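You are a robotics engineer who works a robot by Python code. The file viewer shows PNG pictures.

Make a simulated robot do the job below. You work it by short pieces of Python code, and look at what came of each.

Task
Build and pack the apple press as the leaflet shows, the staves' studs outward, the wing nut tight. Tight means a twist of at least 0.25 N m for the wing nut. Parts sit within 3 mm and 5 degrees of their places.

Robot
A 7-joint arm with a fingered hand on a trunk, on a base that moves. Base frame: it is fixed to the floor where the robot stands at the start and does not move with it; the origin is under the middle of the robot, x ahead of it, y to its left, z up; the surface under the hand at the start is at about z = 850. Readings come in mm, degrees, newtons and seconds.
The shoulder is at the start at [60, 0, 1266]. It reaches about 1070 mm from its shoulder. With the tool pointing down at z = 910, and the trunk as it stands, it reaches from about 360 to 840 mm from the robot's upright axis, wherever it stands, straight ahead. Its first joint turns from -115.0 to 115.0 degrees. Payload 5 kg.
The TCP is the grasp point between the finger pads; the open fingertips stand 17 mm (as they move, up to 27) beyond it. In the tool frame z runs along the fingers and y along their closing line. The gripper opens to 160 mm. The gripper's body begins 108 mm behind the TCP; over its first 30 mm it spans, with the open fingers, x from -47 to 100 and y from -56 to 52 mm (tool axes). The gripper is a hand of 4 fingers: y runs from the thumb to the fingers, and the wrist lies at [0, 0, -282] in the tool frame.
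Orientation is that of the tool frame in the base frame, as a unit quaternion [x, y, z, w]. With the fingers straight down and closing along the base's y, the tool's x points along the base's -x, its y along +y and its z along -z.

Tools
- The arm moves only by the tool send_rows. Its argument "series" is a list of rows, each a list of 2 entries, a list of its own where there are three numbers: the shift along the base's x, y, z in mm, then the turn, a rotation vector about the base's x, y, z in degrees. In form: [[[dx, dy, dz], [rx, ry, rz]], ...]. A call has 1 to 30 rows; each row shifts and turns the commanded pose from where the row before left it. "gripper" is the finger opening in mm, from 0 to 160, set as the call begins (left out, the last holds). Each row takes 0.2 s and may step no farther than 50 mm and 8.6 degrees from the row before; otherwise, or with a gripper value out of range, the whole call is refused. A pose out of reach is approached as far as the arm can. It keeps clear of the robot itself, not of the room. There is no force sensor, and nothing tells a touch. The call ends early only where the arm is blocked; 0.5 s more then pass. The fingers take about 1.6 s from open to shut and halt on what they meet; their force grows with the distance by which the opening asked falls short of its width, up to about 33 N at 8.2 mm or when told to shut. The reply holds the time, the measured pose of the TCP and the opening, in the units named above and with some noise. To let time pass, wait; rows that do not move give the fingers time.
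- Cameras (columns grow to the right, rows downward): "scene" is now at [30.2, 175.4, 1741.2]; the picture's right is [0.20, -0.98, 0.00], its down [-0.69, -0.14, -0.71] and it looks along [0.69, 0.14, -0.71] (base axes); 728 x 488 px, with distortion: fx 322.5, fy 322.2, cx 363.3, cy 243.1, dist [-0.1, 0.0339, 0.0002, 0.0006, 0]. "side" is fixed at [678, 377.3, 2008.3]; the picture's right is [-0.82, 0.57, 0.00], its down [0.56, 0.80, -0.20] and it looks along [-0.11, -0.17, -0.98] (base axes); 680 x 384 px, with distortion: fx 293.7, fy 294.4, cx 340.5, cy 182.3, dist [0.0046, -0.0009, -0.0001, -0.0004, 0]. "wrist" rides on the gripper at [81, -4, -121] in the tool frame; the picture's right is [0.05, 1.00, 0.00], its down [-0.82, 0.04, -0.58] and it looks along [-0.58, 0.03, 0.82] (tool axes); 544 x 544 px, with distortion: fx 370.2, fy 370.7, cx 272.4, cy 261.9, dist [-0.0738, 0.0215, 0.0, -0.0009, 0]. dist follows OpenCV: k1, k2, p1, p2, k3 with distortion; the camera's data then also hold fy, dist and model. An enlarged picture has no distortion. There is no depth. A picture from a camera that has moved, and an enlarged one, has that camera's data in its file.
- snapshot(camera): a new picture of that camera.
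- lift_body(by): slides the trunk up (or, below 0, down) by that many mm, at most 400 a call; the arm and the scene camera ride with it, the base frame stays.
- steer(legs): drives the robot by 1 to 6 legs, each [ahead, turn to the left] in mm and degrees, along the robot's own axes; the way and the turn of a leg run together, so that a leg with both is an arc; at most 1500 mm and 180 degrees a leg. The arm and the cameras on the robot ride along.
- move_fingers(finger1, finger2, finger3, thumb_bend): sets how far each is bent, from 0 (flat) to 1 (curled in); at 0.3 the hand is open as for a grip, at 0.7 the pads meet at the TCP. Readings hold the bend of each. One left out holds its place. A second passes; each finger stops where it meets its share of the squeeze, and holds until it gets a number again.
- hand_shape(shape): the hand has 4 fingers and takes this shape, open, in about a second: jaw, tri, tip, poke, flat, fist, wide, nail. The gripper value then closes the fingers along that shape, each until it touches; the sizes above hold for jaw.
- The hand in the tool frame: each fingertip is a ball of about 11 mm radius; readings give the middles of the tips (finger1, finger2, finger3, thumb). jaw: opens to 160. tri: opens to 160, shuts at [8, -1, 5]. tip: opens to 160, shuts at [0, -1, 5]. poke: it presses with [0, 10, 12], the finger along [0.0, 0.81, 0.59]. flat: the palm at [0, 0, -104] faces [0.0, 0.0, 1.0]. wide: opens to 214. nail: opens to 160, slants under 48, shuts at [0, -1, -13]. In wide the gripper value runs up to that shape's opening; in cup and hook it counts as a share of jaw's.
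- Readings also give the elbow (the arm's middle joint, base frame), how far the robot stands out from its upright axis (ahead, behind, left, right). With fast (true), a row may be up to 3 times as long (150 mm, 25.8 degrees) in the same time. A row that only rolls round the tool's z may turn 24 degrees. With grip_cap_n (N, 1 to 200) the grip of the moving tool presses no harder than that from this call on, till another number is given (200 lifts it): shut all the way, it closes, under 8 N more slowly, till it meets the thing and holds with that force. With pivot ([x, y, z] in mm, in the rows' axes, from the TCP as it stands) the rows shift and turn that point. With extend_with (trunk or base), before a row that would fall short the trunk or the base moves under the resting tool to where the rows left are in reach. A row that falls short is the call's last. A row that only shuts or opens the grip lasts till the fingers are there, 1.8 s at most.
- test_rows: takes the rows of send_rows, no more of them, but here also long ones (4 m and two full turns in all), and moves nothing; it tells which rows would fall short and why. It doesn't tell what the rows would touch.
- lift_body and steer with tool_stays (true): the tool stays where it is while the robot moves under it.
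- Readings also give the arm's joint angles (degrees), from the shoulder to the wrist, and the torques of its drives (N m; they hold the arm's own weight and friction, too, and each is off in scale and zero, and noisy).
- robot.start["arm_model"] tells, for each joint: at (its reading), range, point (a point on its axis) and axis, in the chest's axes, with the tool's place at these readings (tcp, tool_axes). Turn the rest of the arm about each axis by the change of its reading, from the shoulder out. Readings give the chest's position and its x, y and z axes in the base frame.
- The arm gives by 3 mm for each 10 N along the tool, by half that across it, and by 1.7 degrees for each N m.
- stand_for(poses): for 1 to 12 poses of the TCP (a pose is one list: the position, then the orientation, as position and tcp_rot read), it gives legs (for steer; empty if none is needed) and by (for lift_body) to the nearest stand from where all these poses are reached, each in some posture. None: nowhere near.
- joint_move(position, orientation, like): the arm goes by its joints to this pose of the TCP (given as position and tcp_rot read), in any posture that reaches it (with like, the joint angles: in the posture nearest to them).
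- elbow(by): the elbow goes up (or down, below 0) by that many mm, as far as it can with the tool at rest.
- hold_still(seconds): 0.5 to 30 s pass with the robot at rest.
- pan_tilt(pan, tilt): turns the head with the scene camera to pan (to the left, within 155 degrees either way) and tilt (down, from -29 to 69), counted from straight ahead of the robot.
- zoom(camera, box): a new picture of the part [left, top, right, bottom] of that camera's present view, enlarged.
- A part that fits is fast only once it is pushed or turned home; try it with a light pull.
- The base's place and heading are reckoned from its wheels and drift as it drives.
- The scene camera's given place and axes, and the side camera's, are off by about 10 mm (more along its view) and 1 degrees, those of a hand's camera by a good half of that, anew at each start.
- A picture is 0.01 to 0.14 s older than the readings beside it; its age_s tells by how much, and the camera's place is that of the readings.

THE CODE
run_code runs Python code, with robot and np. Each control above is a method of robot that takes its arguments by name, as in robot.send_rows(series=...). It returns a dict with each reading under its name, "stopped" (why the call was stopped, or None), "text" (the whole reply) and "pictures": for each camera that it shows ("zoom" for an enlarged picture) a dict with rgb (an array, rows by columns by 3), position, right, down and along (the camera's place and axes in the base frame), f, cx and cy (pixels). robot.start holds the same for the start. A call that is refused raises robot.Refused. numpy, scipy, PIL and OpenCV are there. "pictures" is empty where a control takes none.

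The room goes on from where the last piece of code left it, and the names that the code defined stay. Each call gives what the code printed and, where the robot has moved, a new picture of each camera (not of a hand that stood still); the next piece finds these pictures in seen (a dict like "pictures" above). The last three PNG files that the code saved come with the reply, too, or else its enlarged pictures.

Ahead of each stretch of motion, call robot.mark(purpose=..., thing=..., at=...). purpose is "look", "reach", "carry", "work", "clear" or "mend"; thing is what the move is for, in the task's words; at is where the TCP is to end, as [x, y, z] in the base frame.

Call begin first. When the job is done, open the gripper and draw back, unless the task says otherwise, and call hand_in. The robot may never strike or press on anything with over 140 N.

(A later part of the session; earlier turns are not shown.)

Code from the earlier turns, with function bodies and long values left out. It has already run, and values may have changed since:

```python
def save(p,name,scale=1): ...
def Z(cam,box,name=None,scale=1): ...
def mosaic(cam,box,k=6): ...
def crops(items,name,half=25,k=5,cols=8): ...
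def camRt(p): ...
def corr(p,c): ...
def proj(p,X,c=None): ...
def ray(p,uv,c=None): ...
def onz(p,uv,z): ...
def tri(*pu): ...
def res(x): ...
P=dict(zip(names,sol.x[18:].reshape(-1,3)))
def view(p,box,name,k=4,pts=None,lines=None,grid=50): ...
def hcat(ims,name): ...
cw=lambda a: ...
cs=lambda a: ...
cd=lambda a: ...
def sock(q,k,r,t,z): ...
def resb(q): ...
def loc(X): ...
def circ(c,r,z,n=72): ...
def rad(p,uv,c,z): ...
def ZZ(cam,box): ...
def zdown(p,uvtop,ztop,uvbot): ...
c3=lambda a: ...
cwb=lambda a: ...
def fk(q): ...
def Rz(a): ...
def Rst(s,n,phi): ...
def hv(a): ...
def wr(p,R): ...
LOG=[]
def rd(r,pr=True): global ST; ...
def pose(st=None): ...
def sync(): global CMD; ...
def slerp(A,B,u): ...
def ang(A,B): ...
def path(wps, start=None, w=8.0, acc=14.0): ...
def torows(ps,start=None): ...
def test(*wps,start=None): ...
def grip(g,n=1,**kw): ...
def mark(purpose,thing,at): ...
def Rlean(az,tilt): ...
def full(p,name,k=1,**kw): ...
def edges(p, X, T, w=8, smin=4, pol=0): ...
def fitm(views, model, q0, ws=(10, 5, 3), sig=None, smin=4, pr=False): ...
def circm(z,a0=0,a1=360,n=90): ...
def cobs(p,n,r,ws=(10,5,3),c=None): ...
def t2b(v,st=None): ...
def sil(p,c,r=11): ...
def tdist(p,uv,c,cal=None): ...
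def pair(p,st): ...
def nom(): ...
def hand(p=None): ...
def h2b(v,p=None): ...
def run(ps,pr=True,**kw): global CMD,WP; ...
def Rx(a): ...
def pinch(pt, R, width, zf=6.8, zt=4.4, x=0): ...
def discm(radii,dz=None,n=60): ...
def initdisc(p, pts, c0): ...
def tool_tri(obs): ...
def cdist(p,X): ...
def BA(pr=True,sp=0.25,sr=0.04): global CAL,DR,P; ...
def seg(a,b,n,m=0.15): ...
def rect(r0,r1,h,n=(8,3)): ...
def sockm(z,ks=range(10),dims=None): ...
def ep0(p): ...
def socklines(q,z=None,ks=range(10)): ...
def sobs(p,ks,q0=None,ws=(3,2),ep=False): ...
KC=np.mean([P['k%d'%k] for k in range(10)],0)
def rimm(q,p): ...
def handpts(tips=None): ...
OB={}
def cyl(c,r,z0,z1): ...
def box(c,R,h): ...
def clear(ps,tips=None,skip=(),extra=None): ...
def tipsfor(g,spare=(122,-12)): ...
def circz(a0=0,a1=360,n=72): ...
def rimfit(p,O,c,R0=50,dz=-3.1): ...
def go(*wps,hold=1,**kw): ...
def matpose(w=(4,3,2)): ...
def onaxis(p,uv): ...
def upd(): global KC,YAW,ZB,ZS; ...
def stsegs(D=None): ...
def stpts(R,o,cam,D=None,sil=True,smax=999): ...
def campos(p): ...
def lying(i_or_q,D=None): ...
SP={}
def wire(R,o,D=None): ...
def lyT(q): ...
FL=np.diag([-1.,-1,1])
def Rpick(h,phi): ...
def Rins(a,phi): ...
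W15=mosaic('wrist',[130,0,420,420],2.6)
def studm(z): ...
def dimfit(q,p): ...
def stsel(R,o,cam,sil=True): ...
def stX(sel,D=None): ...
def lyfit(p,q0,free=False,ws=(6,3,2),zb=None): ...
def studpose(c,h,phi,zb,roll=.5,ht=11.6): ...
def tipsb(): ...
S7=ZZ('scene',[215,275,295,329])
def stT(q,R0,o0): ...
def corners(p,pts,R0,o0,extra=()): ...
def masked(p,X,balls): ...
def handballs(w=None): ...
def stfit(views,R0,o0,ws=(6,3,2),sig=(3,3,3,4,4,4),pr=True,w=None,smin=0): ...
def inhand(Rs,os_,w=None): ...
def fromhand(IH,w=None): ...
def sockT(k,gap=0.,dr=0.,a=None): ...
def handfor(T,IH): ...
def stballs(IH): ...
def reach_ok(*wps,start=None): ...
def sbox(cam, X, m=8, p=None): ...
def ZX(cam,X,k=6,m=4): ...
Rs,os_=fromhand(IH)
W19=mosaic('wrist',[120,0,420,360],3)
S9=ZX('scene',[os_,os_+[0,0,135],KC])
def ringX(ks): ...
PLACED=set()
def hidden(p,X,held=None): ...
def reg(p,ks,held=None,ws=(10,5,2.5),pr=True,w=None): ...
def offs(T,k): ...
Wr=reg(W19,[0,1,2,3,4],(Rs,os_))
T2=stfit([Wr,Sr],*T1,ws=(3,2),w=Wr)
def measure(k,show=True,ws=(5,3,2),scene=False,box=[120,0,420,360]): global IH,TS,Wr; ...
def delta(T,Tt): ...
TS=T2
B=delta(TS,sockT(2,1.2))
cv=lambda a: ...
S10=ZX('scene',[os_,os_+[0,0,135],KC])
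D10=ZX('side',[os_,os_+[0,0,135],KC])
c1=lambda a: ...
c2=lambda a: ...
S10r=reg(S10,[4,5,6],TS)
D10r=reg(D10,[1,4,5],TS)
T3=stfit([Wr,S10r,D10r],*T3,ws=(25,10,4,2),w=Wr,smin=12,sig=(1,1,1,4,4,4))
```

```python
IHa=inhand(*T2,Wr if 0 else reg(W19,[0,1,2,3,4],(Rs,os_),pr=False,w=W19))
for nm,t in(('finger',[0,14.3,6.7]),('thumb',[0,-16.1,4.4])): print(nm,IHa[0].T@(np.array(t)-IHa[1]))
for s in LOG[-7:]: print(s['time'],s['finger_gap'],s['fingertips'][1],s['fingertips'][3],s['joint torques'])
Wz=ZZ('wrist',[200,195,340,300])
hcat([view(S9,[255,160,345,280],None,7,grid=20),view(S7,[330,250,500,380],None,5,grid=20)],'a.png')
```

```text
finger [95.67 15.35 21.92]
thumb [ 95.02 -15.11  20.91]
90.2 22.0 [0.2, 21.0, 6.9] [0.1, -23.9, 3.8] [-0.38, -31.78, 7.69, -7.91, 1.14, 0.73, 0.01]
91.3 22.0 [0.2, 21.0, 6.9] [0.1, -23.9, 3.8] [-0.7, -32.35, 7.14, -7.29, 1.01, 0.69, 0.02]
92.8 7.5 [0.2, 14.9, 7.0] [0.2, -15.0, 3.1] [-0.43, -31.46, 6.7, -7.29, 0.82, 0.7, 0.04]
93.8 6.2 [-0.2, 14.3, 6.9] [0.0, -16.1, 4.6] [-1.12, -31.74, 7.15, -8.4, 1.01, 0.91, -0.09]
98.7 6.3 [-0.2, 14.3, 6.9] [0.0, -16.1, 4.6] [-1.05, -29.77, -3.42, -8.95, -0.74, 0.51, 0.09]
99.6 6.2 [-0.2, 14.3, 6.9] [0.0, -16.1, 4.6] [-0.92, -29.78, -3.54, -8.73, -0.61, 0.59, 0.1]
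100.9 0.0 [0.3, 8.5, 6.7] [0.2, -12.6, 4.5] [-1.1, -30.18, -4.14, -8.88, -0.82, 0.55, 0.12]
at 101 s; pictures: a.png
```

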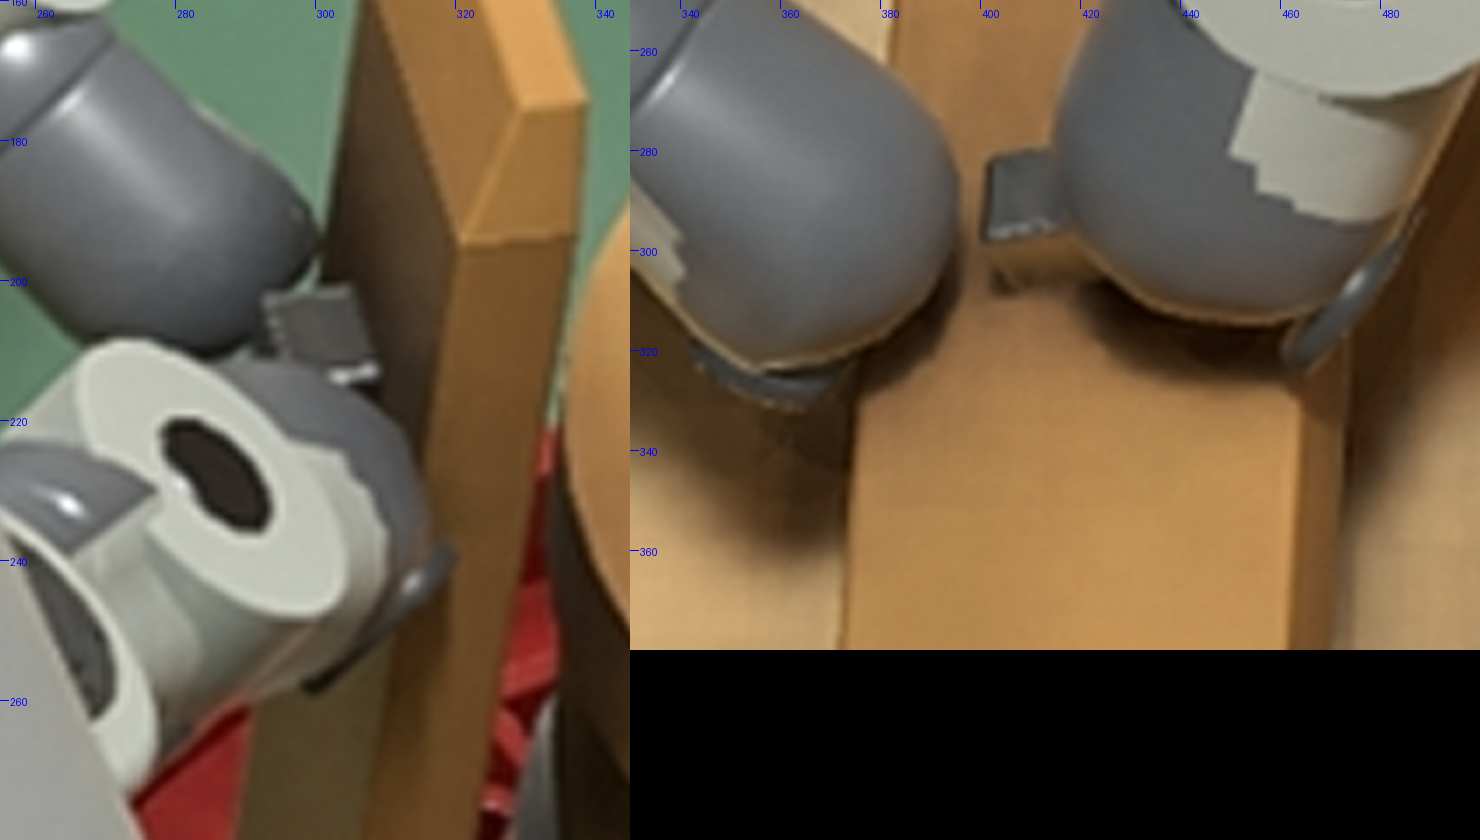

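```python
a2=YAW+72
p1=CMD[0]+hv(a2)*10
mark('mend','stave 1 of 10',p1)
go((p1,None,5),hold=3,gripper=46.)
Wn=mosaic('wrist',[120,0,420,360],2);full(Wn,'a.png',1,lines=wire(*sockT(2,-21.3)))
```

```text
t 102.0 stop None pos [694.7, 91.8, 983.0] rot [0.583, 0.671, -0.272, 0.369] gap 44.8 tip 
 tips [[30.4, 123.4, -14.3], [-0.2, 33.4, 6.9], [-30.6, 124.8, -14.4], [0.2, -35.8, 4.4]] bend [0.02, 0.59, 0.02, 0.59] 
 q [-3.4, 56.0, -9.7, 90.9, -76.4, 69.0, 34.5] tau [-0.77, -29.85, -3.56, -9.01, -0.63, 0.5, 0.09] trunk [24.3, 113.4, 1264.4]
 rows 5 hand [694.14  91.21 983.  ] err [ 0.15 -1.02  0.76] [ 0.05 -0.08 -0.12]
at 102 s; pictures: scene, wrist, side, a.png
```

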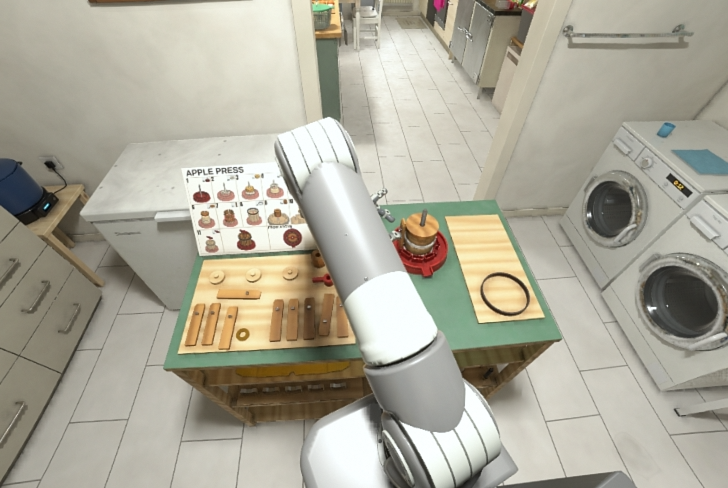

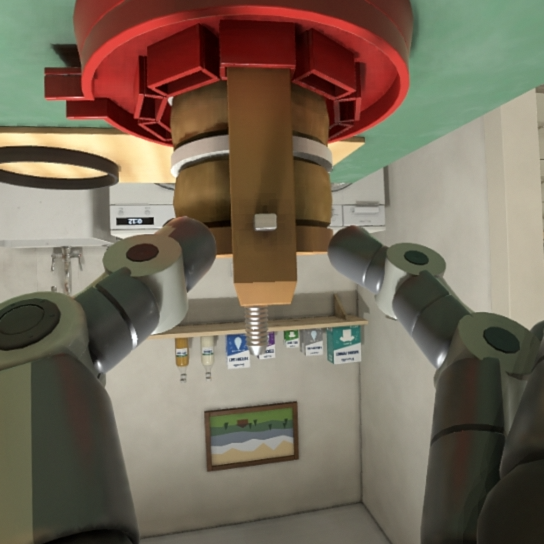

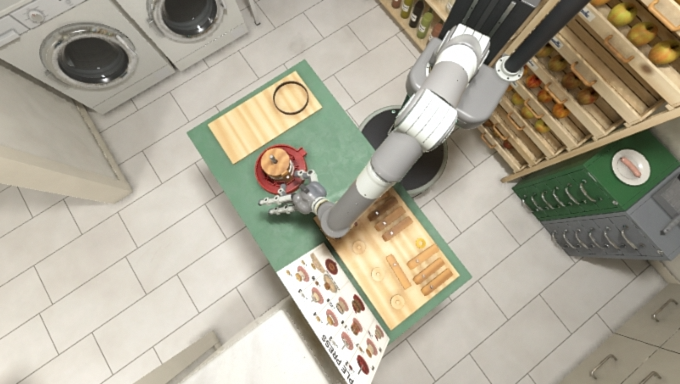

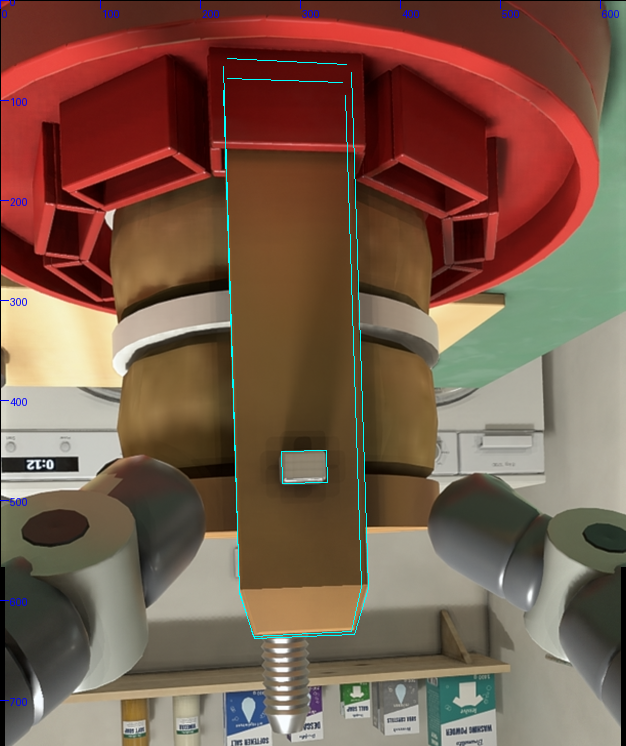

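```python
Wr=reg(Wn,[0,1,3,4],sockT(2,-21.3),w=Wn);TS=stfit([Wr],*sockT(2,-21.3),ws=(4,2),w=Wr,smin=24);offs(TS,2)
DEP=21.3
def widthpose(T,lam=12,s=112):
    R=Rst(T[0][:,0],T[0][:,2],90-lam)@FL;return pinch(T[1]+T[0]@[s,0,4.5],R,30,6.6,4.3)
def about(ps,a,dz=0,dr=0,a0=None):
    c=np.r_[KC[:2],0];p=ps[0]+(dr*hv(a0) if dr else 0);return Rz(a)@(p-c)+c+[0,0,dz],Rz(a)@ps[1]
G=widthpose(sockT(2,-DEP))
mid=(G[0]+hv(a2)*12+[0,0,6],slerp(CMD[1],G[1],.8),25,6)
def swing(G,a0,da,dz,dr=4):
    n=int(abs(da)/18)+1;return [about(G,da*i/n,dz,dr*(0<i<n),a0)+(40,12 if i<n else 6) for i in range(1,n+1)]
up=(G[0]+[0,0,DEP+12],G[1],15,6)
sw=swing(G,a2,-144,DEP+14);endp=about(G,-144,DEP+7)
clear(path([mid,G]),tipsfor(46))
clear(path([up]+sw+[endp],start=G),tipsfor(30,(95,4)),extra=stballs((G[1].T@sockT(2)[0],(sockT(2,-DEP)[1]-G[0])@G[1])))
print(reach_ok(mid,G,up,*sw,endp))
```

```text
fit [-0.51 -1.13 -0.41  0.11] n 179 med 0.27 inl 0.86
  fit [ 0.56  0.34 -0.58 -0.48  0.24  0.19] n 57 med 0.11 inl 1.0
  foot: gap -21.89 tang 0.23 rad 0.69 | twist -0.48 lean(r) -0.24 lean(t) 0.19
clear 10 {'stack': (7.5, 9, [0.0, -35.0, 4.0])}
clear 23 {'sockets': (-10.3, 0, [22.0, -15.0, 110.0]), 'tray': (-2.8, 0, [22.0, -15.0, 110.0]), 'stack': (6.5, 1, [22.0, -5.0, 110.0]), 'table': (24.6, 0, [22.0, -15.0, 110.0])}
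True
at 102 s; pictures: scene, wrist, side
```

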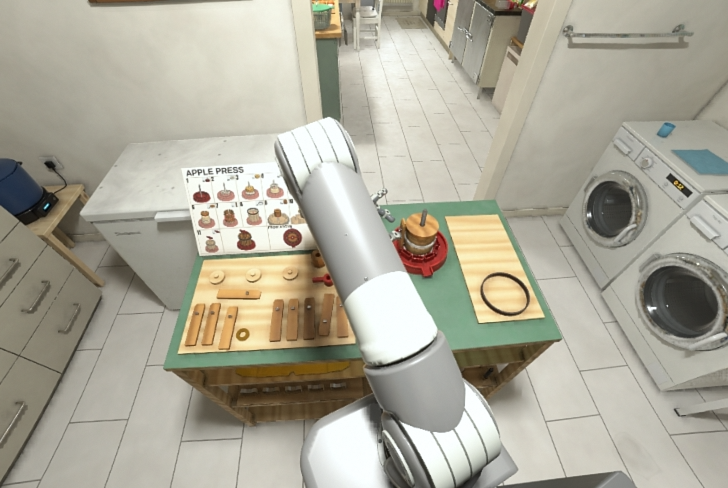

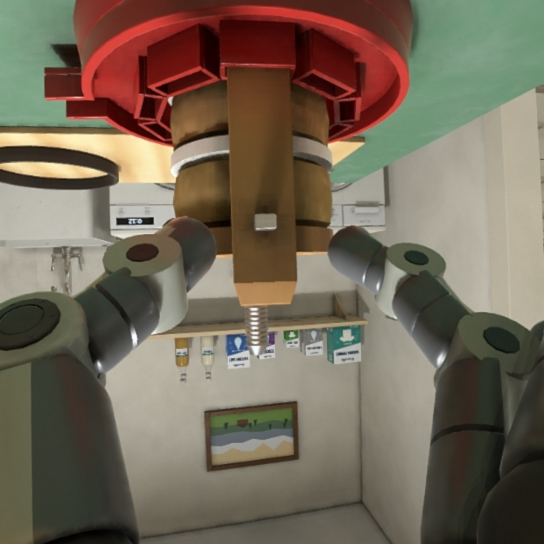

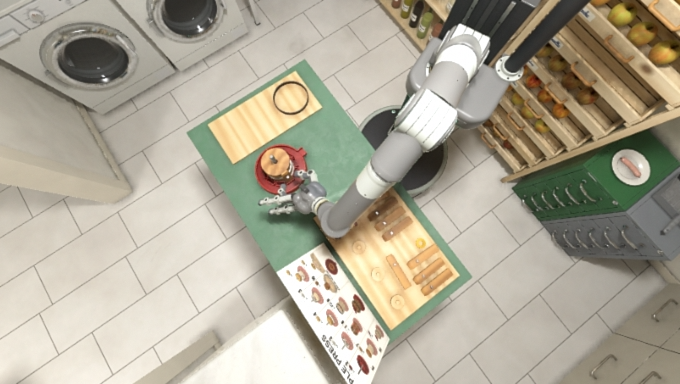

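```python
DEP=22.
G=widthpose(sockT(2,-DEP));mid=(G[0]+hv(a2)*12+[0,0,6],slerp(CMD[1],G[1],.8),25,6)
mark('reach','stave 1 of 10',G[0])
go(mid,(G[0]-[0,-.5,1],G[1],12))
Wn=mosaic('wrist',[150,0,400,330],2.2);Wr=reg(Wn,[0,1,3,4],sockT(2,-DEP),w=Wn)
T=sockT(2,-DEP);print('tips in stave frame',(np.array([h2b([0,ST['fingertips'][1][1],6.6],Wr),h2b([0,ST['fingertips'][3][1],4.3],Wr)])-T[1])@T[0])
full(Wr,'a.png',1,lines=wire(*T))
```

```text
t 104.6 stop None pos [697.2, 60.7, 986.7] rot [0.673, 0.732, -0.054, 0.093] gap 45.0 tip 
 tips [[29.7, 122.7, -13.2], [-0.2, 33.4, 6.9], [-30.6, 124.8, -14.4], [0.2, -35.8, 4.4]] bend [0.02, 0.59, 0.02, 0.59] 
 q [32.6, 44.8, 13.3, 91.8, -44.4, 51.5, 1.8] tau [-1.27, -28.13, 1.48, -10.99, -0.17, -0.15, 0.11] trunk [24.2, 113.3, 1264.4]
 rows 10 hand [697.18  60.45 987.76] err [ 1.16 -1.28  0.98] [-0.14 -0.19 -0.15]
  fit [-0.74 -0.81  0.58  0.02] n 172 med 0.36 inl 0.96
tips in stave frame [[111.82  35.34   4.33]
 [110.86 -33.89   4.37]]
at 105 s; pictures: scene, wrist, side, a.png
```

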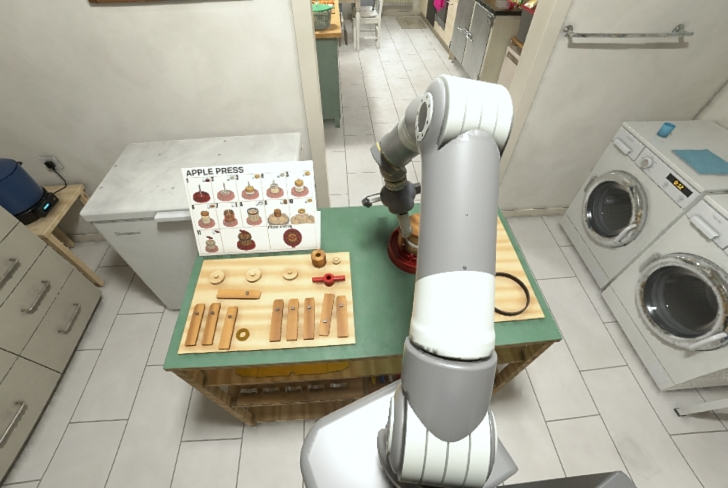

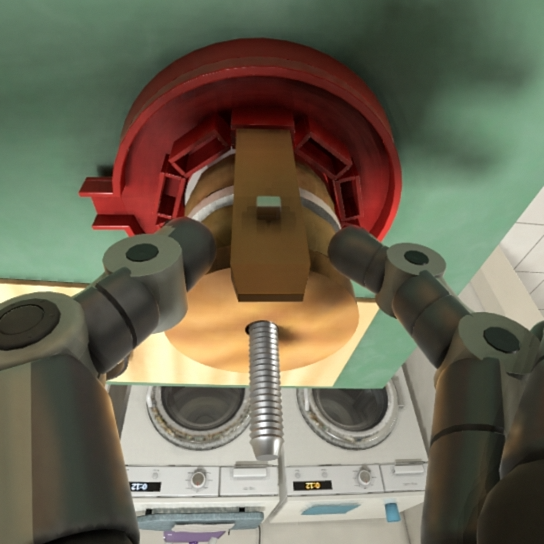

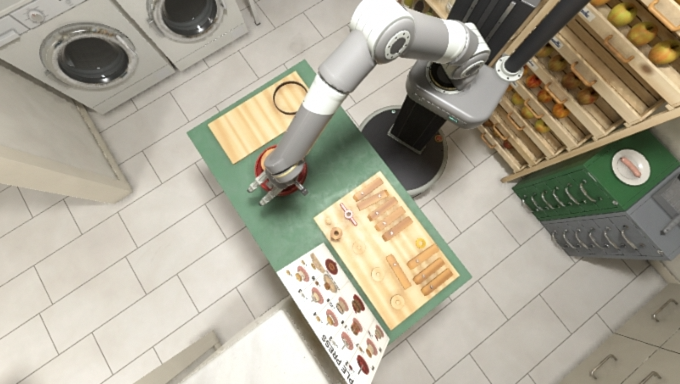

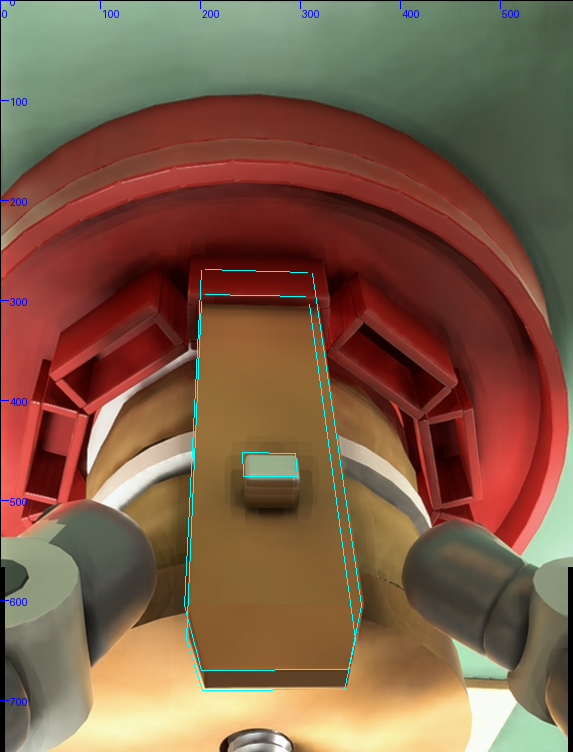

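```python
grip(15,grip_cap_n=20)
Wn=mosaic('wrist',[150,60,400,330],2.2);Wr=reg(Wn,[0,1,3,4],sockT(2,-DEP),w=Wn);TS=stfit([Wr],*sockT(2,-DEP),ws=(8,4,2),w=Wr,smin=24);offs(TS,2);IH=inhand(*TS,Wr)
G=CMD;up=(G[0]+[0,0,DEP+10],G[1],12,5)
E1=handfor(sockT(8,16),IH);E2=handfor(sockT(8,8),IH)
sw=swing(G,a2,-144,DEP+16)[:-1]
mark('carry','stave 1 of 10',E2[0])
go(up,*sw,(E1[0],E1[1],25,3),(E2[0],E2[1],6),hold=2)
d,e=measure(8,box=[130,30,410,330])
```

```text
t 105.9 stop None pos [697.4, 60.9, 986.5] rot [0.672, 0.732, -0.055, 0.093] gap 26.9 tip 
 tips [[30.2, 109.8, -2.5], [0.7, 21.0, 6.3], [-29.7, 109.4, -4.3], [0.3, -24.6, 2.9]] bend [0.14, 0.65, 0.13, 0.63] 
 q [32.5, 44.8, 13.2, 91.8, -44.4, 51.6, 1.9] tau [-0.84, -29.27, 1.48, -10.69, -0.1, -0.3, 0.11] trunk [24.3, 113.3, 1264.4]
 rows 1 hand [697.37  60.71 987.58] err [ 1.35 -1.02  0.8 ] [-0.16 -0.18 -0.15]
  fit [-0.73 -1.36  0.65  0.03] n 176 med 0.33 inl 0.96
  fit [1.08 0.55 0.71 0.19 0.06 0.55] n 48 med 0.09 inl 1.0
  foot: gap -21.29 tang 0.22 rad 0.56 | twist 0.19 lean(r) -0.06 lean(t) 0.55
t 111.3 stop None pos [742.7, -53.0, 1016.4] rot [0.903, -0.416, -0.108, -0.019] gap 26.9 tip 
 tips [[30.0, 94.9, 4.1], [0.7, 21.0, 6.3], [-29.9, 94.5, 3.8], [0.3, -24.6, 2.9]] bend [0.27, 0.65, 0.27, 0.63] 
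 q [36.7, 64.8, -5.1, 46.1, -21.6, 97.7, 89.5] tau [-0.65, -35.77, -0.68, -12.57, 0.29, 0.19, -0.05] trunk [24.3, 113.1, 1264.6]
 rows 26 hand [ 743.54  -53.72 1017.53] err [ 0.4  -2.02  1.31] [-0.15  0.04 -0.02]
  fit [-0.82 -1.89  0.38  0.04] n 179 med 0.46 inl 0.81
  fit [-0.08 -0.05  0.21 -0.   -0.18 -0.1 ] n 65 med 0.09 inl 1.0
  foot: gap 9.16 tang -0.29 rad 0.75 | twist -0.06 lean(r) 0.10 lean(t) -0.22
at 111 s; pictures: scene, wrist, side, a.png
```

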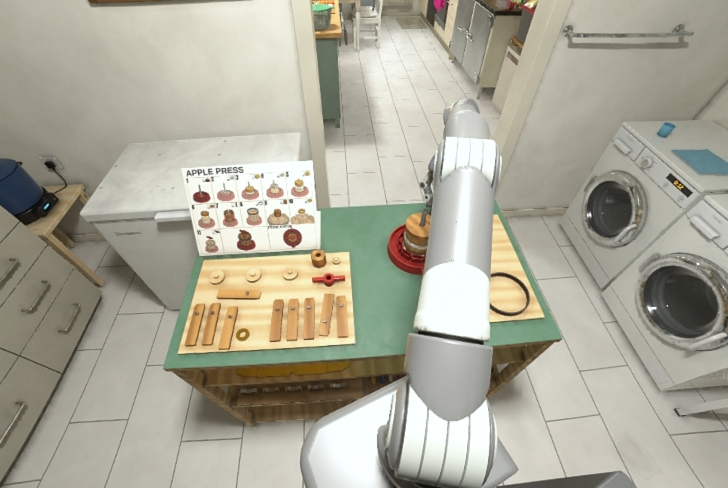

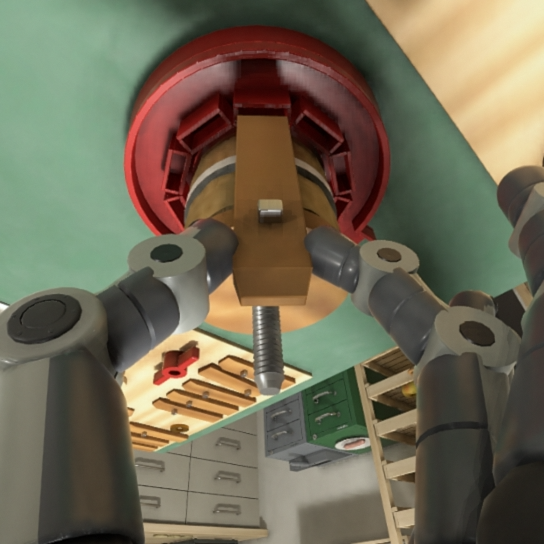

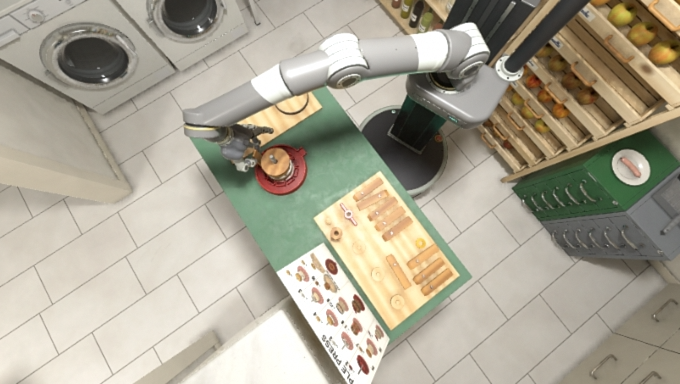

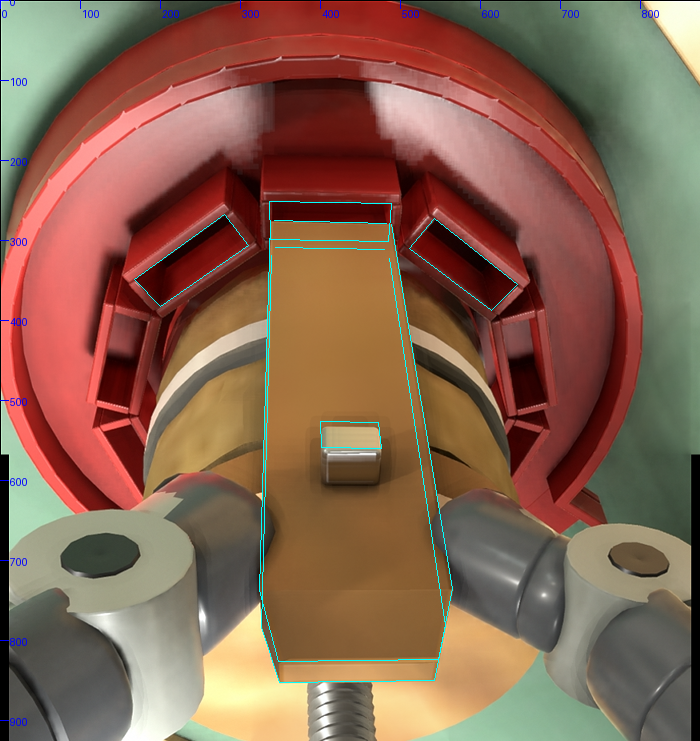

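```python
KC[:2]+=[-.8,-1.3]
def approach(k,thing,box=[120,0,420,360],rb=0.3,tol=.55,show=True):
    # from a measured pose a few mm up: down to the rim, then 3 mm in; gives the last offsets
    B=delta(TS,sockT(k,1.6,rb));mark('carry',thing,B[0]);go((B[0],B[1],4),hold=1,pr=False);d,e=measure(k,show=show,box=box,ws=(4,2))
    if max(abs(d[1]),abs(d[2]-rb))>tol+.35:
        B=delta(TS,sockT(k,max(.9,min(d[0],1.2)),rb));go((B[0],B[1],2),hold=1,pr=False);d,e=measure(k,show=show,box=box,ws=(4,2))
    return d,e
def enter(k,thing,d,depth=3.,rb=.3,box=[120,0,420,360],show=True):
    B=delta(TS,sockT(k,d[0],rb));lat=(B[0]-CMD[0])*[1,1,0];lat=(sockT(k)[0]@[0,-d[1],rb-d[2]])*.7
    mark('work',thing,CMD[0]-[0,0,DEP+d[0]])
    go((CMD[0]+lat-[0,0,max(d[0]-.5,.2)],None,2),(CMD[0]+lat-[0,0,d[0]+depth],None,2.5),hold=1,pr=False)
    print(' gap reading',ST['finger_gap'],'err',hand()[0]-CMD[0]);return measure(k,show=show,box=box,ws=(4,2))
Wr=reg(Wr,[6,7,8,9,0],TS,w=Wr);TS=fromhand(IH,Wr);offs(TS,8)
bx=[130,30,410,330]
d,e=approach(8,'stave 1 of 10',bx)
if max(abs(d[1]),abs(d[2]-.3))<1: d,e=enter(8,'stave 1 of 10',d,box=bx)
```

```text
fit [ 0.79  1.27  0.01 -0.01] n 182 med 0.49 inl 0.8
  foot: gap 9.14 tang -0.32 rad 0.73 | twist -0.05 lean(r) 0.10 lean(t) -0.22
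  fit [ 1.02  0.97 -0.52  0.05] n 183 med 0.52 inl 0.79
  fit [ 0.01  0.04 -0.08 -0.1   0.14  0.01] n 58 med 0.08 inl 1.0
  foot: gap 1.00 tang 0.19 rad 0.68 | twist -0.19 lean(r) -0.11 lean(t) -0.08
 gap reading 26.4 err [ 1.36 -0.52  0.37]
  fit [ 0.16  1.71 -0.65  0.06] n 189 med 0.48 inl 0.8
  fit [-0.03  0.05 -0.05 -0.03 -0.06  0.08] n 57 med 0.06 inl 1.0
  foot: gap -2.43 tang -0.08 rad 0.78 | twist -0.23 lean(r) 0.14 lean(t) -0.05
at 113 s; pictures: scene, wrist, side, a.png
```

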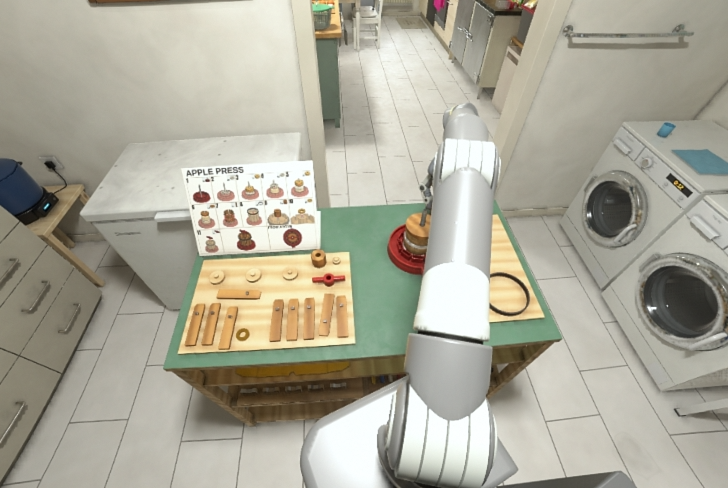

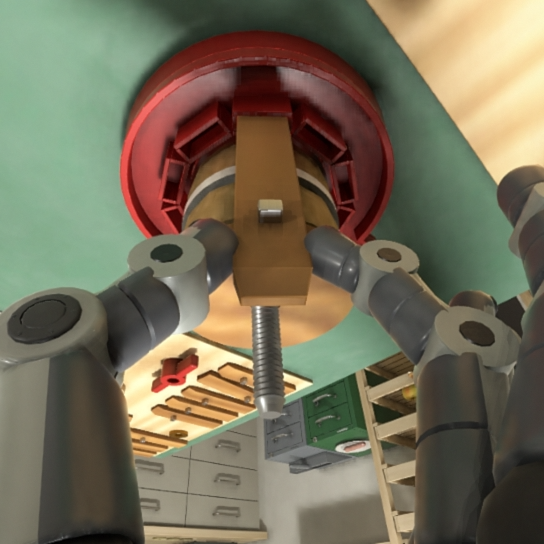

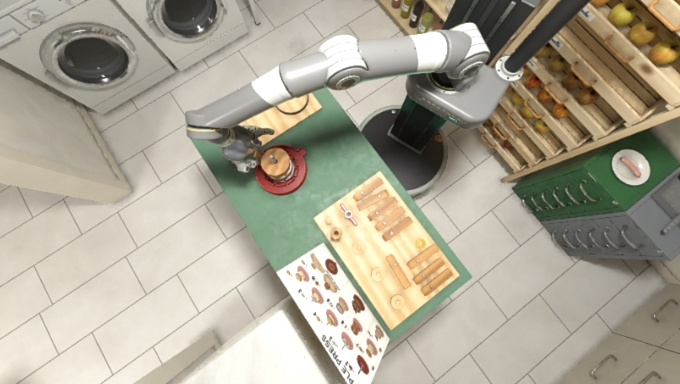

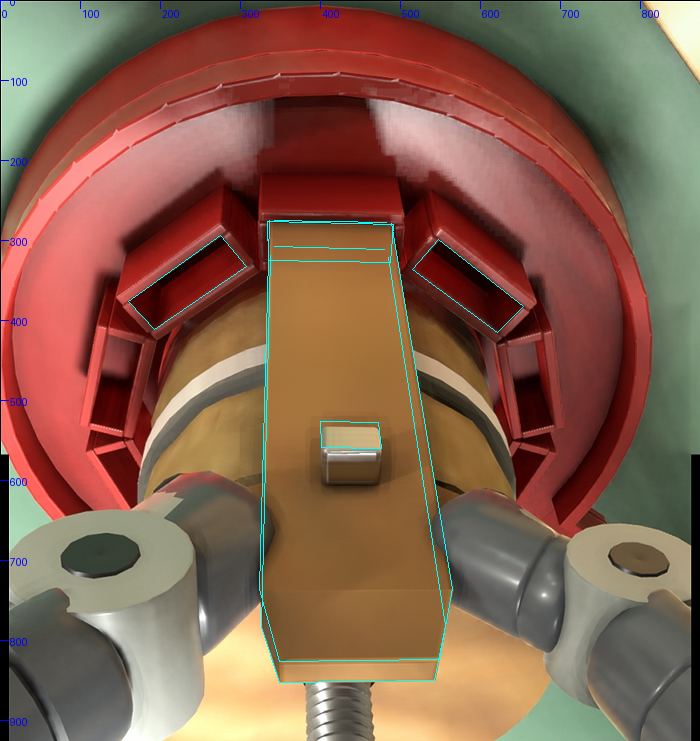

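```python
KC[:2]+=[.4,.7]
p1=CMD[0]-[0,0,DEP+d[0]-.7]-hv(YAW+288)*.3
go((p1,None,7),hold=0,pr=False)
mark('clear','stave 1 of 10',p1+[0,0,90])
grip(44,1,pr=False)
Wn=mosaic('wrist',[150,60,400,330],2.2);Wr=reg(Wn,[6,7,9,0],sockT(8,-DEP),w=Wn);TS=stfit([Wr],*sockT(8,-DEP),ws=(6,3,2),w=Wr,smin=24);offs(TS,8)
PLACED.add(8)
def addplaced(k):
    PLACED.add(k);R,o=sockT(k,-DEP);OB['pl%d'%k]=box(o+R@[67.5,0,4.5],R,np.array([67.5,15,4.5]));OB['ps%d'%k]=box(o+R@[96,0,13],R,np.array([3.3,5,4]))
addplaced(8)
full(Wr,'a.png',.7,lines=wire(*TS))
```

```text
fit [0.28 0.   0.05 0.12] n 163 med 0.41 inl 0.87
  fit [-0.15 -0.2  -0.1  -0.14  0.31  0.04] n 57 med 0.06 inl 1.0
  foot: gap -22.12 tang 0.17 rad 0.57 | twist -0.14 lean(r) -0.31 lean(t) 0.04
at 115 s; pictures: scene, wrist, side, a.png
```

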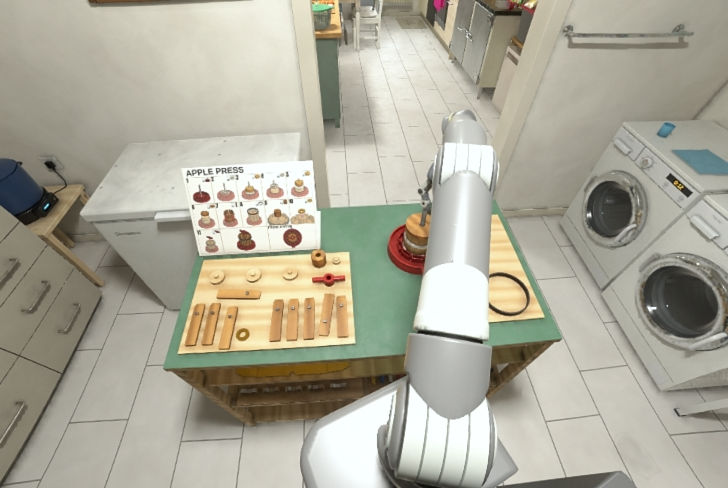

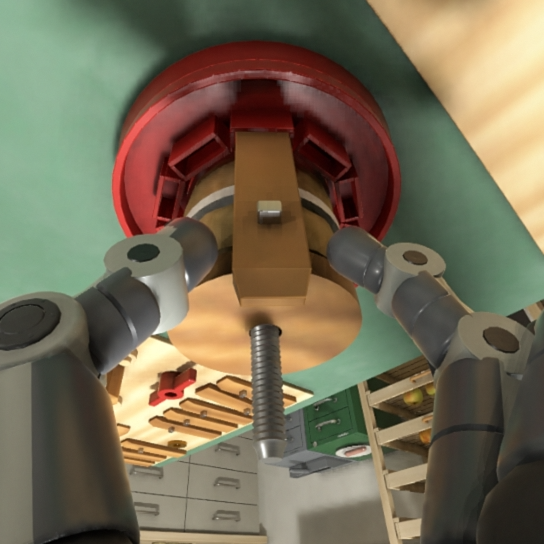

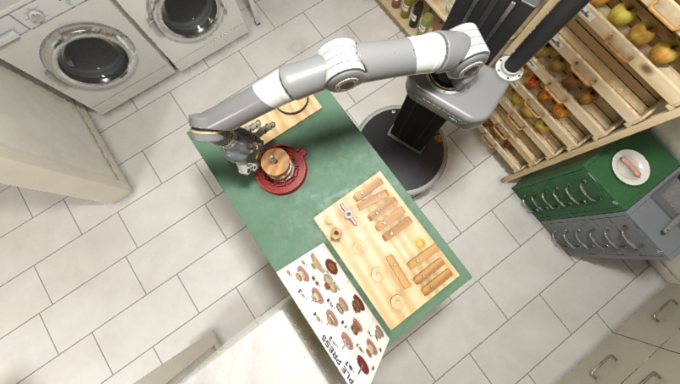

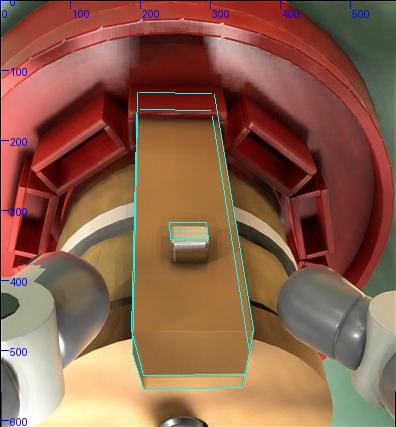

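```python
Dn=ZX('side',[[548,500,870],[560,660,870]]);print(proj(Dn,P['s9']))
R9=fitm([Dn],lying(9),[548.5,555.5,-86.5],(8,4,2),pr=True);SP[9]=R9-[.3,.6,0]
for i in (0,1,2,3,4,6,7,8): SP[i]=np.r_[P['s%d'%i][:2],SP[i][2]]
def setstave(i):
    R,o=lyT(SP[i]);OB['st%d'%i]=box(o+R@[67.5,0,4.5],R,np.array([67.5,15,4.5]));OB['sd%d'%i]=box(o+R@[96,0,13],R,np.array([3.3,5,4]))
for i in (0,1,2,3,4,6,7,8,9): setstave(i)
OB['stands']=cyl(P['matR'],27,850,870.5);OB['stands2']=cyl(P['matL'],27,850,870.5);OB['stands3']=cyl(P['plate'],27,850,870.5)
def studpose(c,h,phi,zb,roll=0.,hf=11.5):
    R=Rpick(h,phi)@Rx(-roll);mid=R@[0,0,5.5];f=R@[0,14,6.6]
    return np.r_[np.array(c[:2])-mid[:2],zb+9+hf-f[2]],R
pg,Rg=studpose(SP[9],SP[9][2],45,858.3,roll=1.5)
pre=pg+[0,0,25]
wps=[(CMD[0]+[0,0,100],None,35,45),(np.array([640,250,1090.]),slerp(CMD[1],Rg,.6),45,120),(pre+[0,-15,45],Rg,40,25),(pre,Rg,20)]
ps=path(wps);clear(ps[:4],tipsfor(44));clear(ps[4:]+[(pg,Rg)],tipsfor(20,(124,-15)))
full(Dn,'a.png',1,lines=wire(*lyT(R9)))
if reach_ok(*wps,(pg,Rg)):
    run(ps[:3],pr=False)
    mark('reach','stave 2 of 10',pg);run(ps[3:]+[ps[-1]],gripper=20.)
```

```text
[324.23 152.97]
  fit [551.01 555.33 -94.42] n 66 med 0.34 inl 0.67
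clear 4 {'pl8': (5.7, 0, [0.0, -34.0, 4.0]), 'stack': (10.1, 0, [0.0, -34.0, 4.0]), 'ps8': (24.7, 0, [0.0, -34.0, 4.0])}
clear 22 {'st9': (2.3, 21, [0.0, -22.0, 4.0]), 'sd9': (5.1, 21, [0.0, 20.0, 6.0]), 'table': (5.7, 21, [-30.0, 124.0, -15.0]), 'stands': (11.8, 21, [0.0, 33.0, -8.0]), 'spindle': (18.7, 4, [30.0, 124.0, -15.0]), 'st6': (20.1, 21, [0.0, -22.0, 4.0])}
t 121.5 stop None pos [550.8, 550.0, 906.8] rot [0.681, 0.624, 0.289, -0.25] gap 20.1 tip 
 tips [[29.5, 125.6, -14.9], [-0.6, 20.2, 5.8], [-30.2, 125.2, -14.4], [0.1, -22.4, 3.9]] bend [0.02, 0.65, 0.02, 0.65] 
 q [35.1, 69.3, 48.0, 108.0, -0.1, 1.5, 7.9] tau [-0.7, -25.37, 10.48, -4.2, 0.24, -0.47, -0.01] trunk [24.3, 113.5, 1264.9]
 rows 23 hand [550.66 549.22 908.2 ] err [ 0.39 -1.64 -0.01] [-0.11 -0.08 -0.06]
at 121 s; pictures: scene, wrist, side, a.png
```

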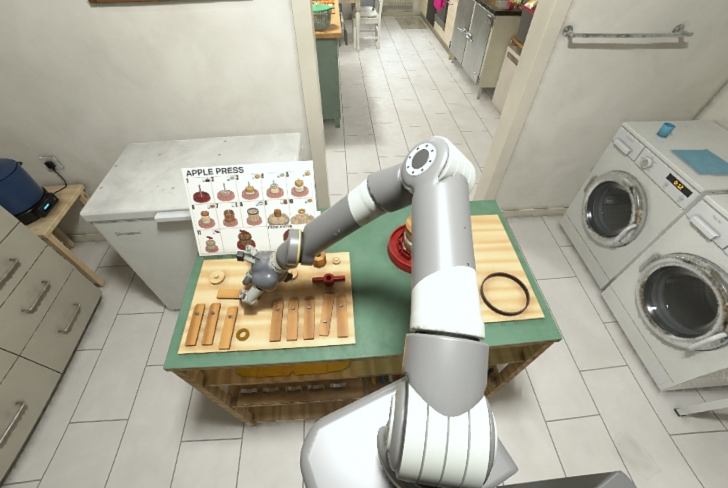

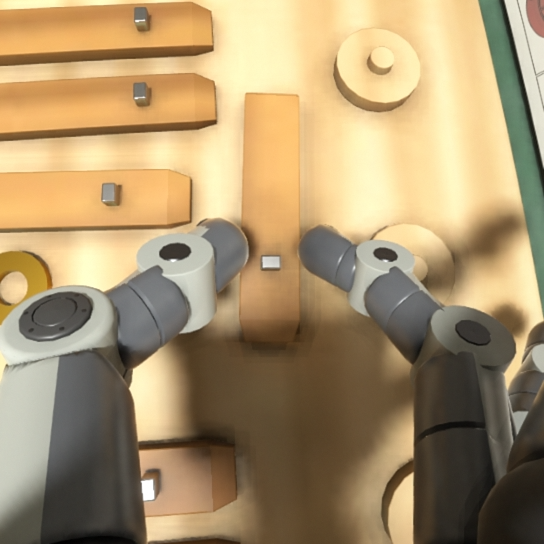

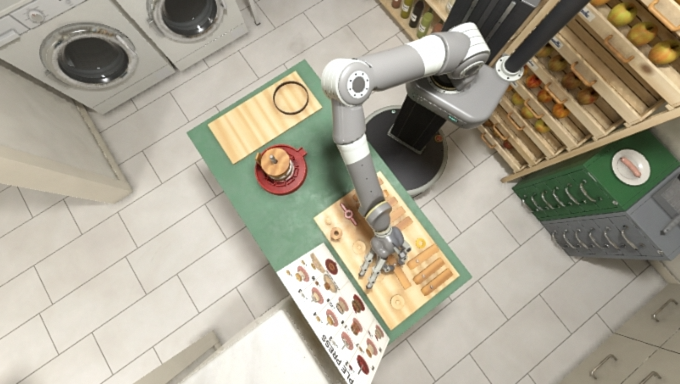

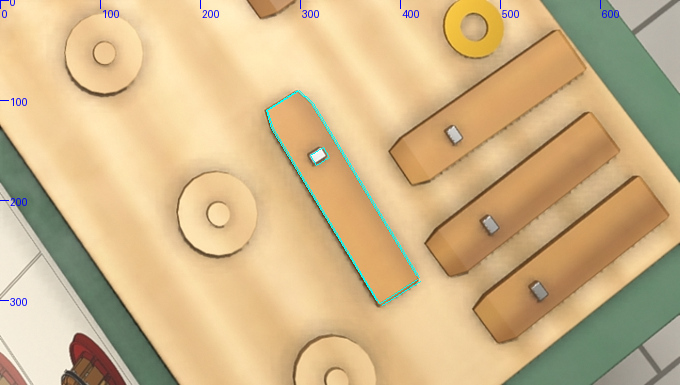

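```python
def lyfit4(q0,zb,box=[200,20,350,370],ws=(8,4,2),show=False):
    W=mosaic('wrist',box,3);R0,o0=lyT(q0);o0[2]=zb
    X,T=stX(stsel(R0,o0,campos(W)));ok=masked(W,X@R0.T+o0,handballs(W));X,T=X[ok],T[ok]
    A=rect(96-3.4,96+3.4,5,(7,5));XS=A[0]+[0,0,16.5];ok=masked(W,XS@R0.T+o0,handballs(W))
    X=np.r_[X,XS[ok]];T=np.r_[T,A[1][ok]]
    m=lambda q,p:((X-[96,0,0])@Rz(q[2]).T+[q[0],q[1],q[3]],T@Rz(q[2]).T)
    q=fitm([W],m,np.r_[q0,zb],ws,sig=np.array([3,3,2,1.5]),pr=True);R=Rz(q[2]);Tq=(R,np.r_[q[:2],q[3]]-R@[96,0,0])
    return q,Tq,W
def tipsin(T,w=None):
    t=ST['fingertips'];a=(np.array([h2b([0,t[1][1],6.6],w),h2b([0,t[3][1],4.3],w)])-T[1])@T[0];print('  tips (s,t,n): finger',a[0],'thumb',a[1]);return a
q,Tq,W=lyfit4(SP[9],858.3)
pg,Rg=studpose(q,q[2],45,q[3],roll=1.5,hf=11.3);hp,hR=hand(W)
go((CMD[0]+pg-hp-[0,0,.5],Rg@hR.T@CMD[1],12))
q,Tq,W=lyfit4(q[:3],q[3],ws=(6,3,2));tipsin(Tq,W);full(W,'a.png',.8,lines=wire(*Tq))
```

```text
fit [551.83 553.3  -94.61 858.99] n 87 med 0.17 inl 0.98
t 122.7 stop None pos [553.1, 549.4, 884.1] rot [0.681, 0.625, 0.288, -0.25] gap 20.1 tip 
 tips [[29.5, 125.6, -14.9], [-0.6, 20.2, 5.8], [-30.2, 125.2, -14.4], [0.1, -22.4, 3.9]] bend [0.02, 0.65, 0.02, 0.65] 
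 q [34.7, 72.4, 47.2, 106.5, -0.9, 0.6, 7.0] tau [-1.09, -24.48, 10.86, -3.97, 0.08, -0.37, -0.07] trunk [24.3, 113.4, 1264.9]
 rows 4 hand [551.43 550.94 884.27] err [ 0.45 -0.14  1.06] [-0.25 -0.14  0.08]
  fit [551.81 553.34 -94.44 859.7 ] n 66 med 0.25 inl 0.97
  tips (s,t,n): finger [94.16 20.19 20.29] thumb [ 94.97 -22.46  21.08]
at 123 s; pictures: scene, wrist, side, a.png
```

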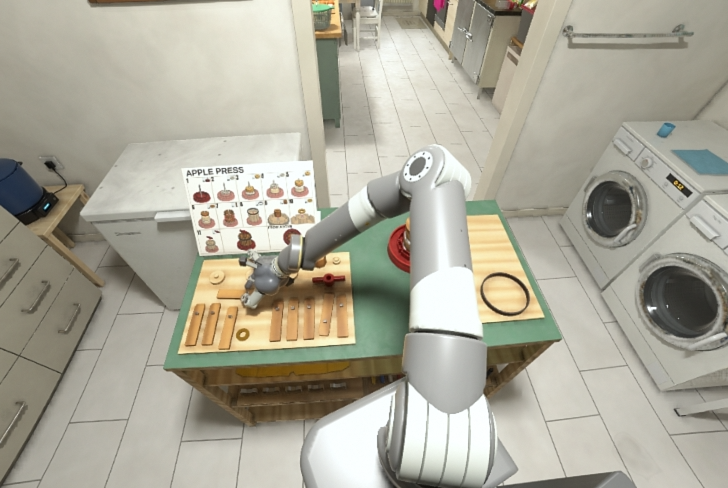

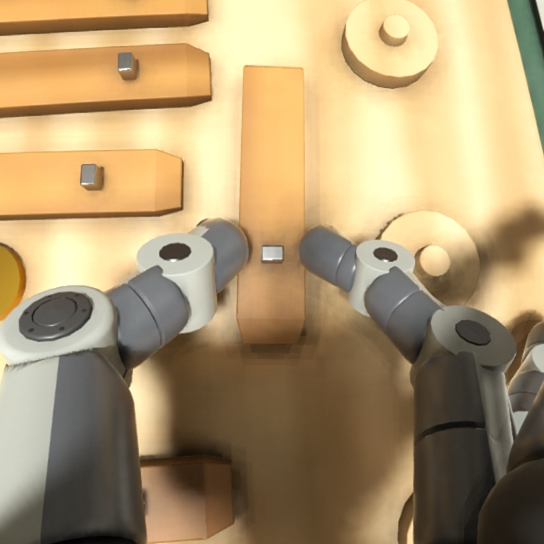

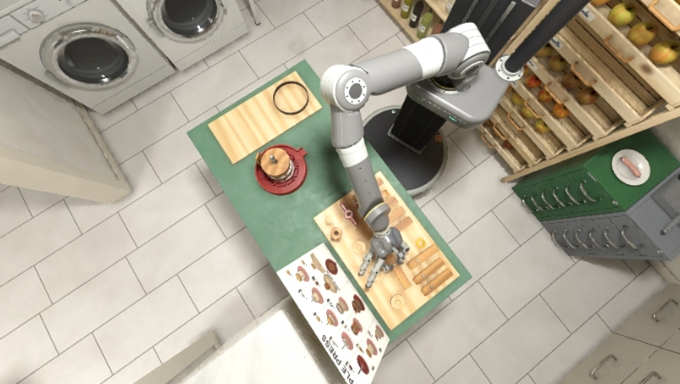

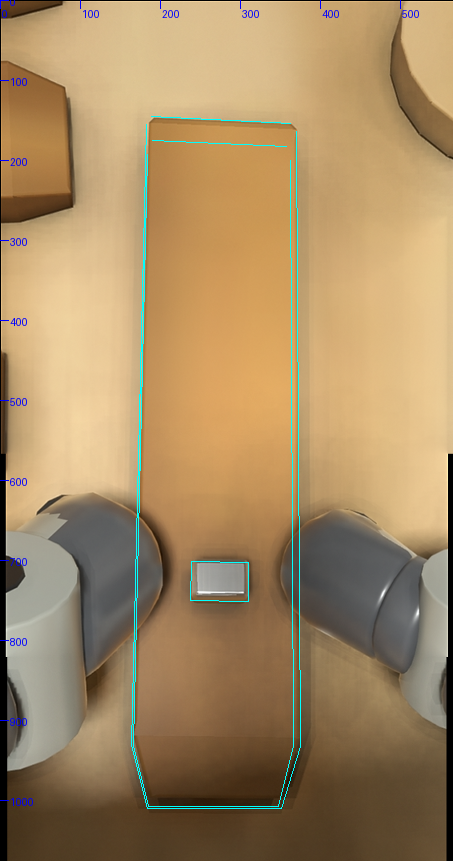

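```python
def lyfit4(q0,zb,box=[200,20,350,370],ws=(8,4,2),W=None):
    W=W or mosaic('wrist',box,3);R0,o0=lyT(q0);o0[2]=zb
    X,T=stX(stsel(R0,o0,campos(W)));ok=masked(W,X@R0.T+o0,handballs(W))&(X[:,0]<70);X,T=X[ok],T[ok]
    A=rect(96-3.3,96+3.3,5,(7,5));XS=A[0]+[0,0,16.4];ok=masked(W,XS@R0.T+o0,handballs(W))
    X=np.r_[X,XS[ok]];T=np.r_[T,A[1][ok]]
    m=lambda q,p:((X-[96,0,0])@Rz(q[2]).T+[q[0],q[1],q[3]],T@Rz(q[2]).T)
    q=fitm([W],m,np.r_[q0,zb],ws,sig=np.array([3,3,2,1.]),pr=True);R=Rz(q[2]);Tq=(R,np.r_[q[:2],q[3]]-R@[96,0,0])
    return q,Tq,W
q,Tq,W=lyfit4(q[:3],858.4,ws=(6,3,2),W=W);tipsin(Tq,W)
print(lyfit4([490.2,503.9,.4],858.4,W=W15)[0])
hcat([view(W,[140,120,420,220],None,3,lines=wire(*Tq)),view(W,[140,680,420,1030],None,3,lines=wire(*Tq))],'a.png')
```

```text
fit [551.83 553.5  -94.47 859.48] n 49 med 0.17 inl 0.92
  tips (s,t,n): finger [94.31 20.17 20.51] thumb [ 95.15 -22.47  21.3 ]
  fit [489.58 504.7    0.97 858.77] n 50 med 0.38 inl 0.86
[489.58 504.7    0.97 858.77]
at 123 s; pictures: a.png
```

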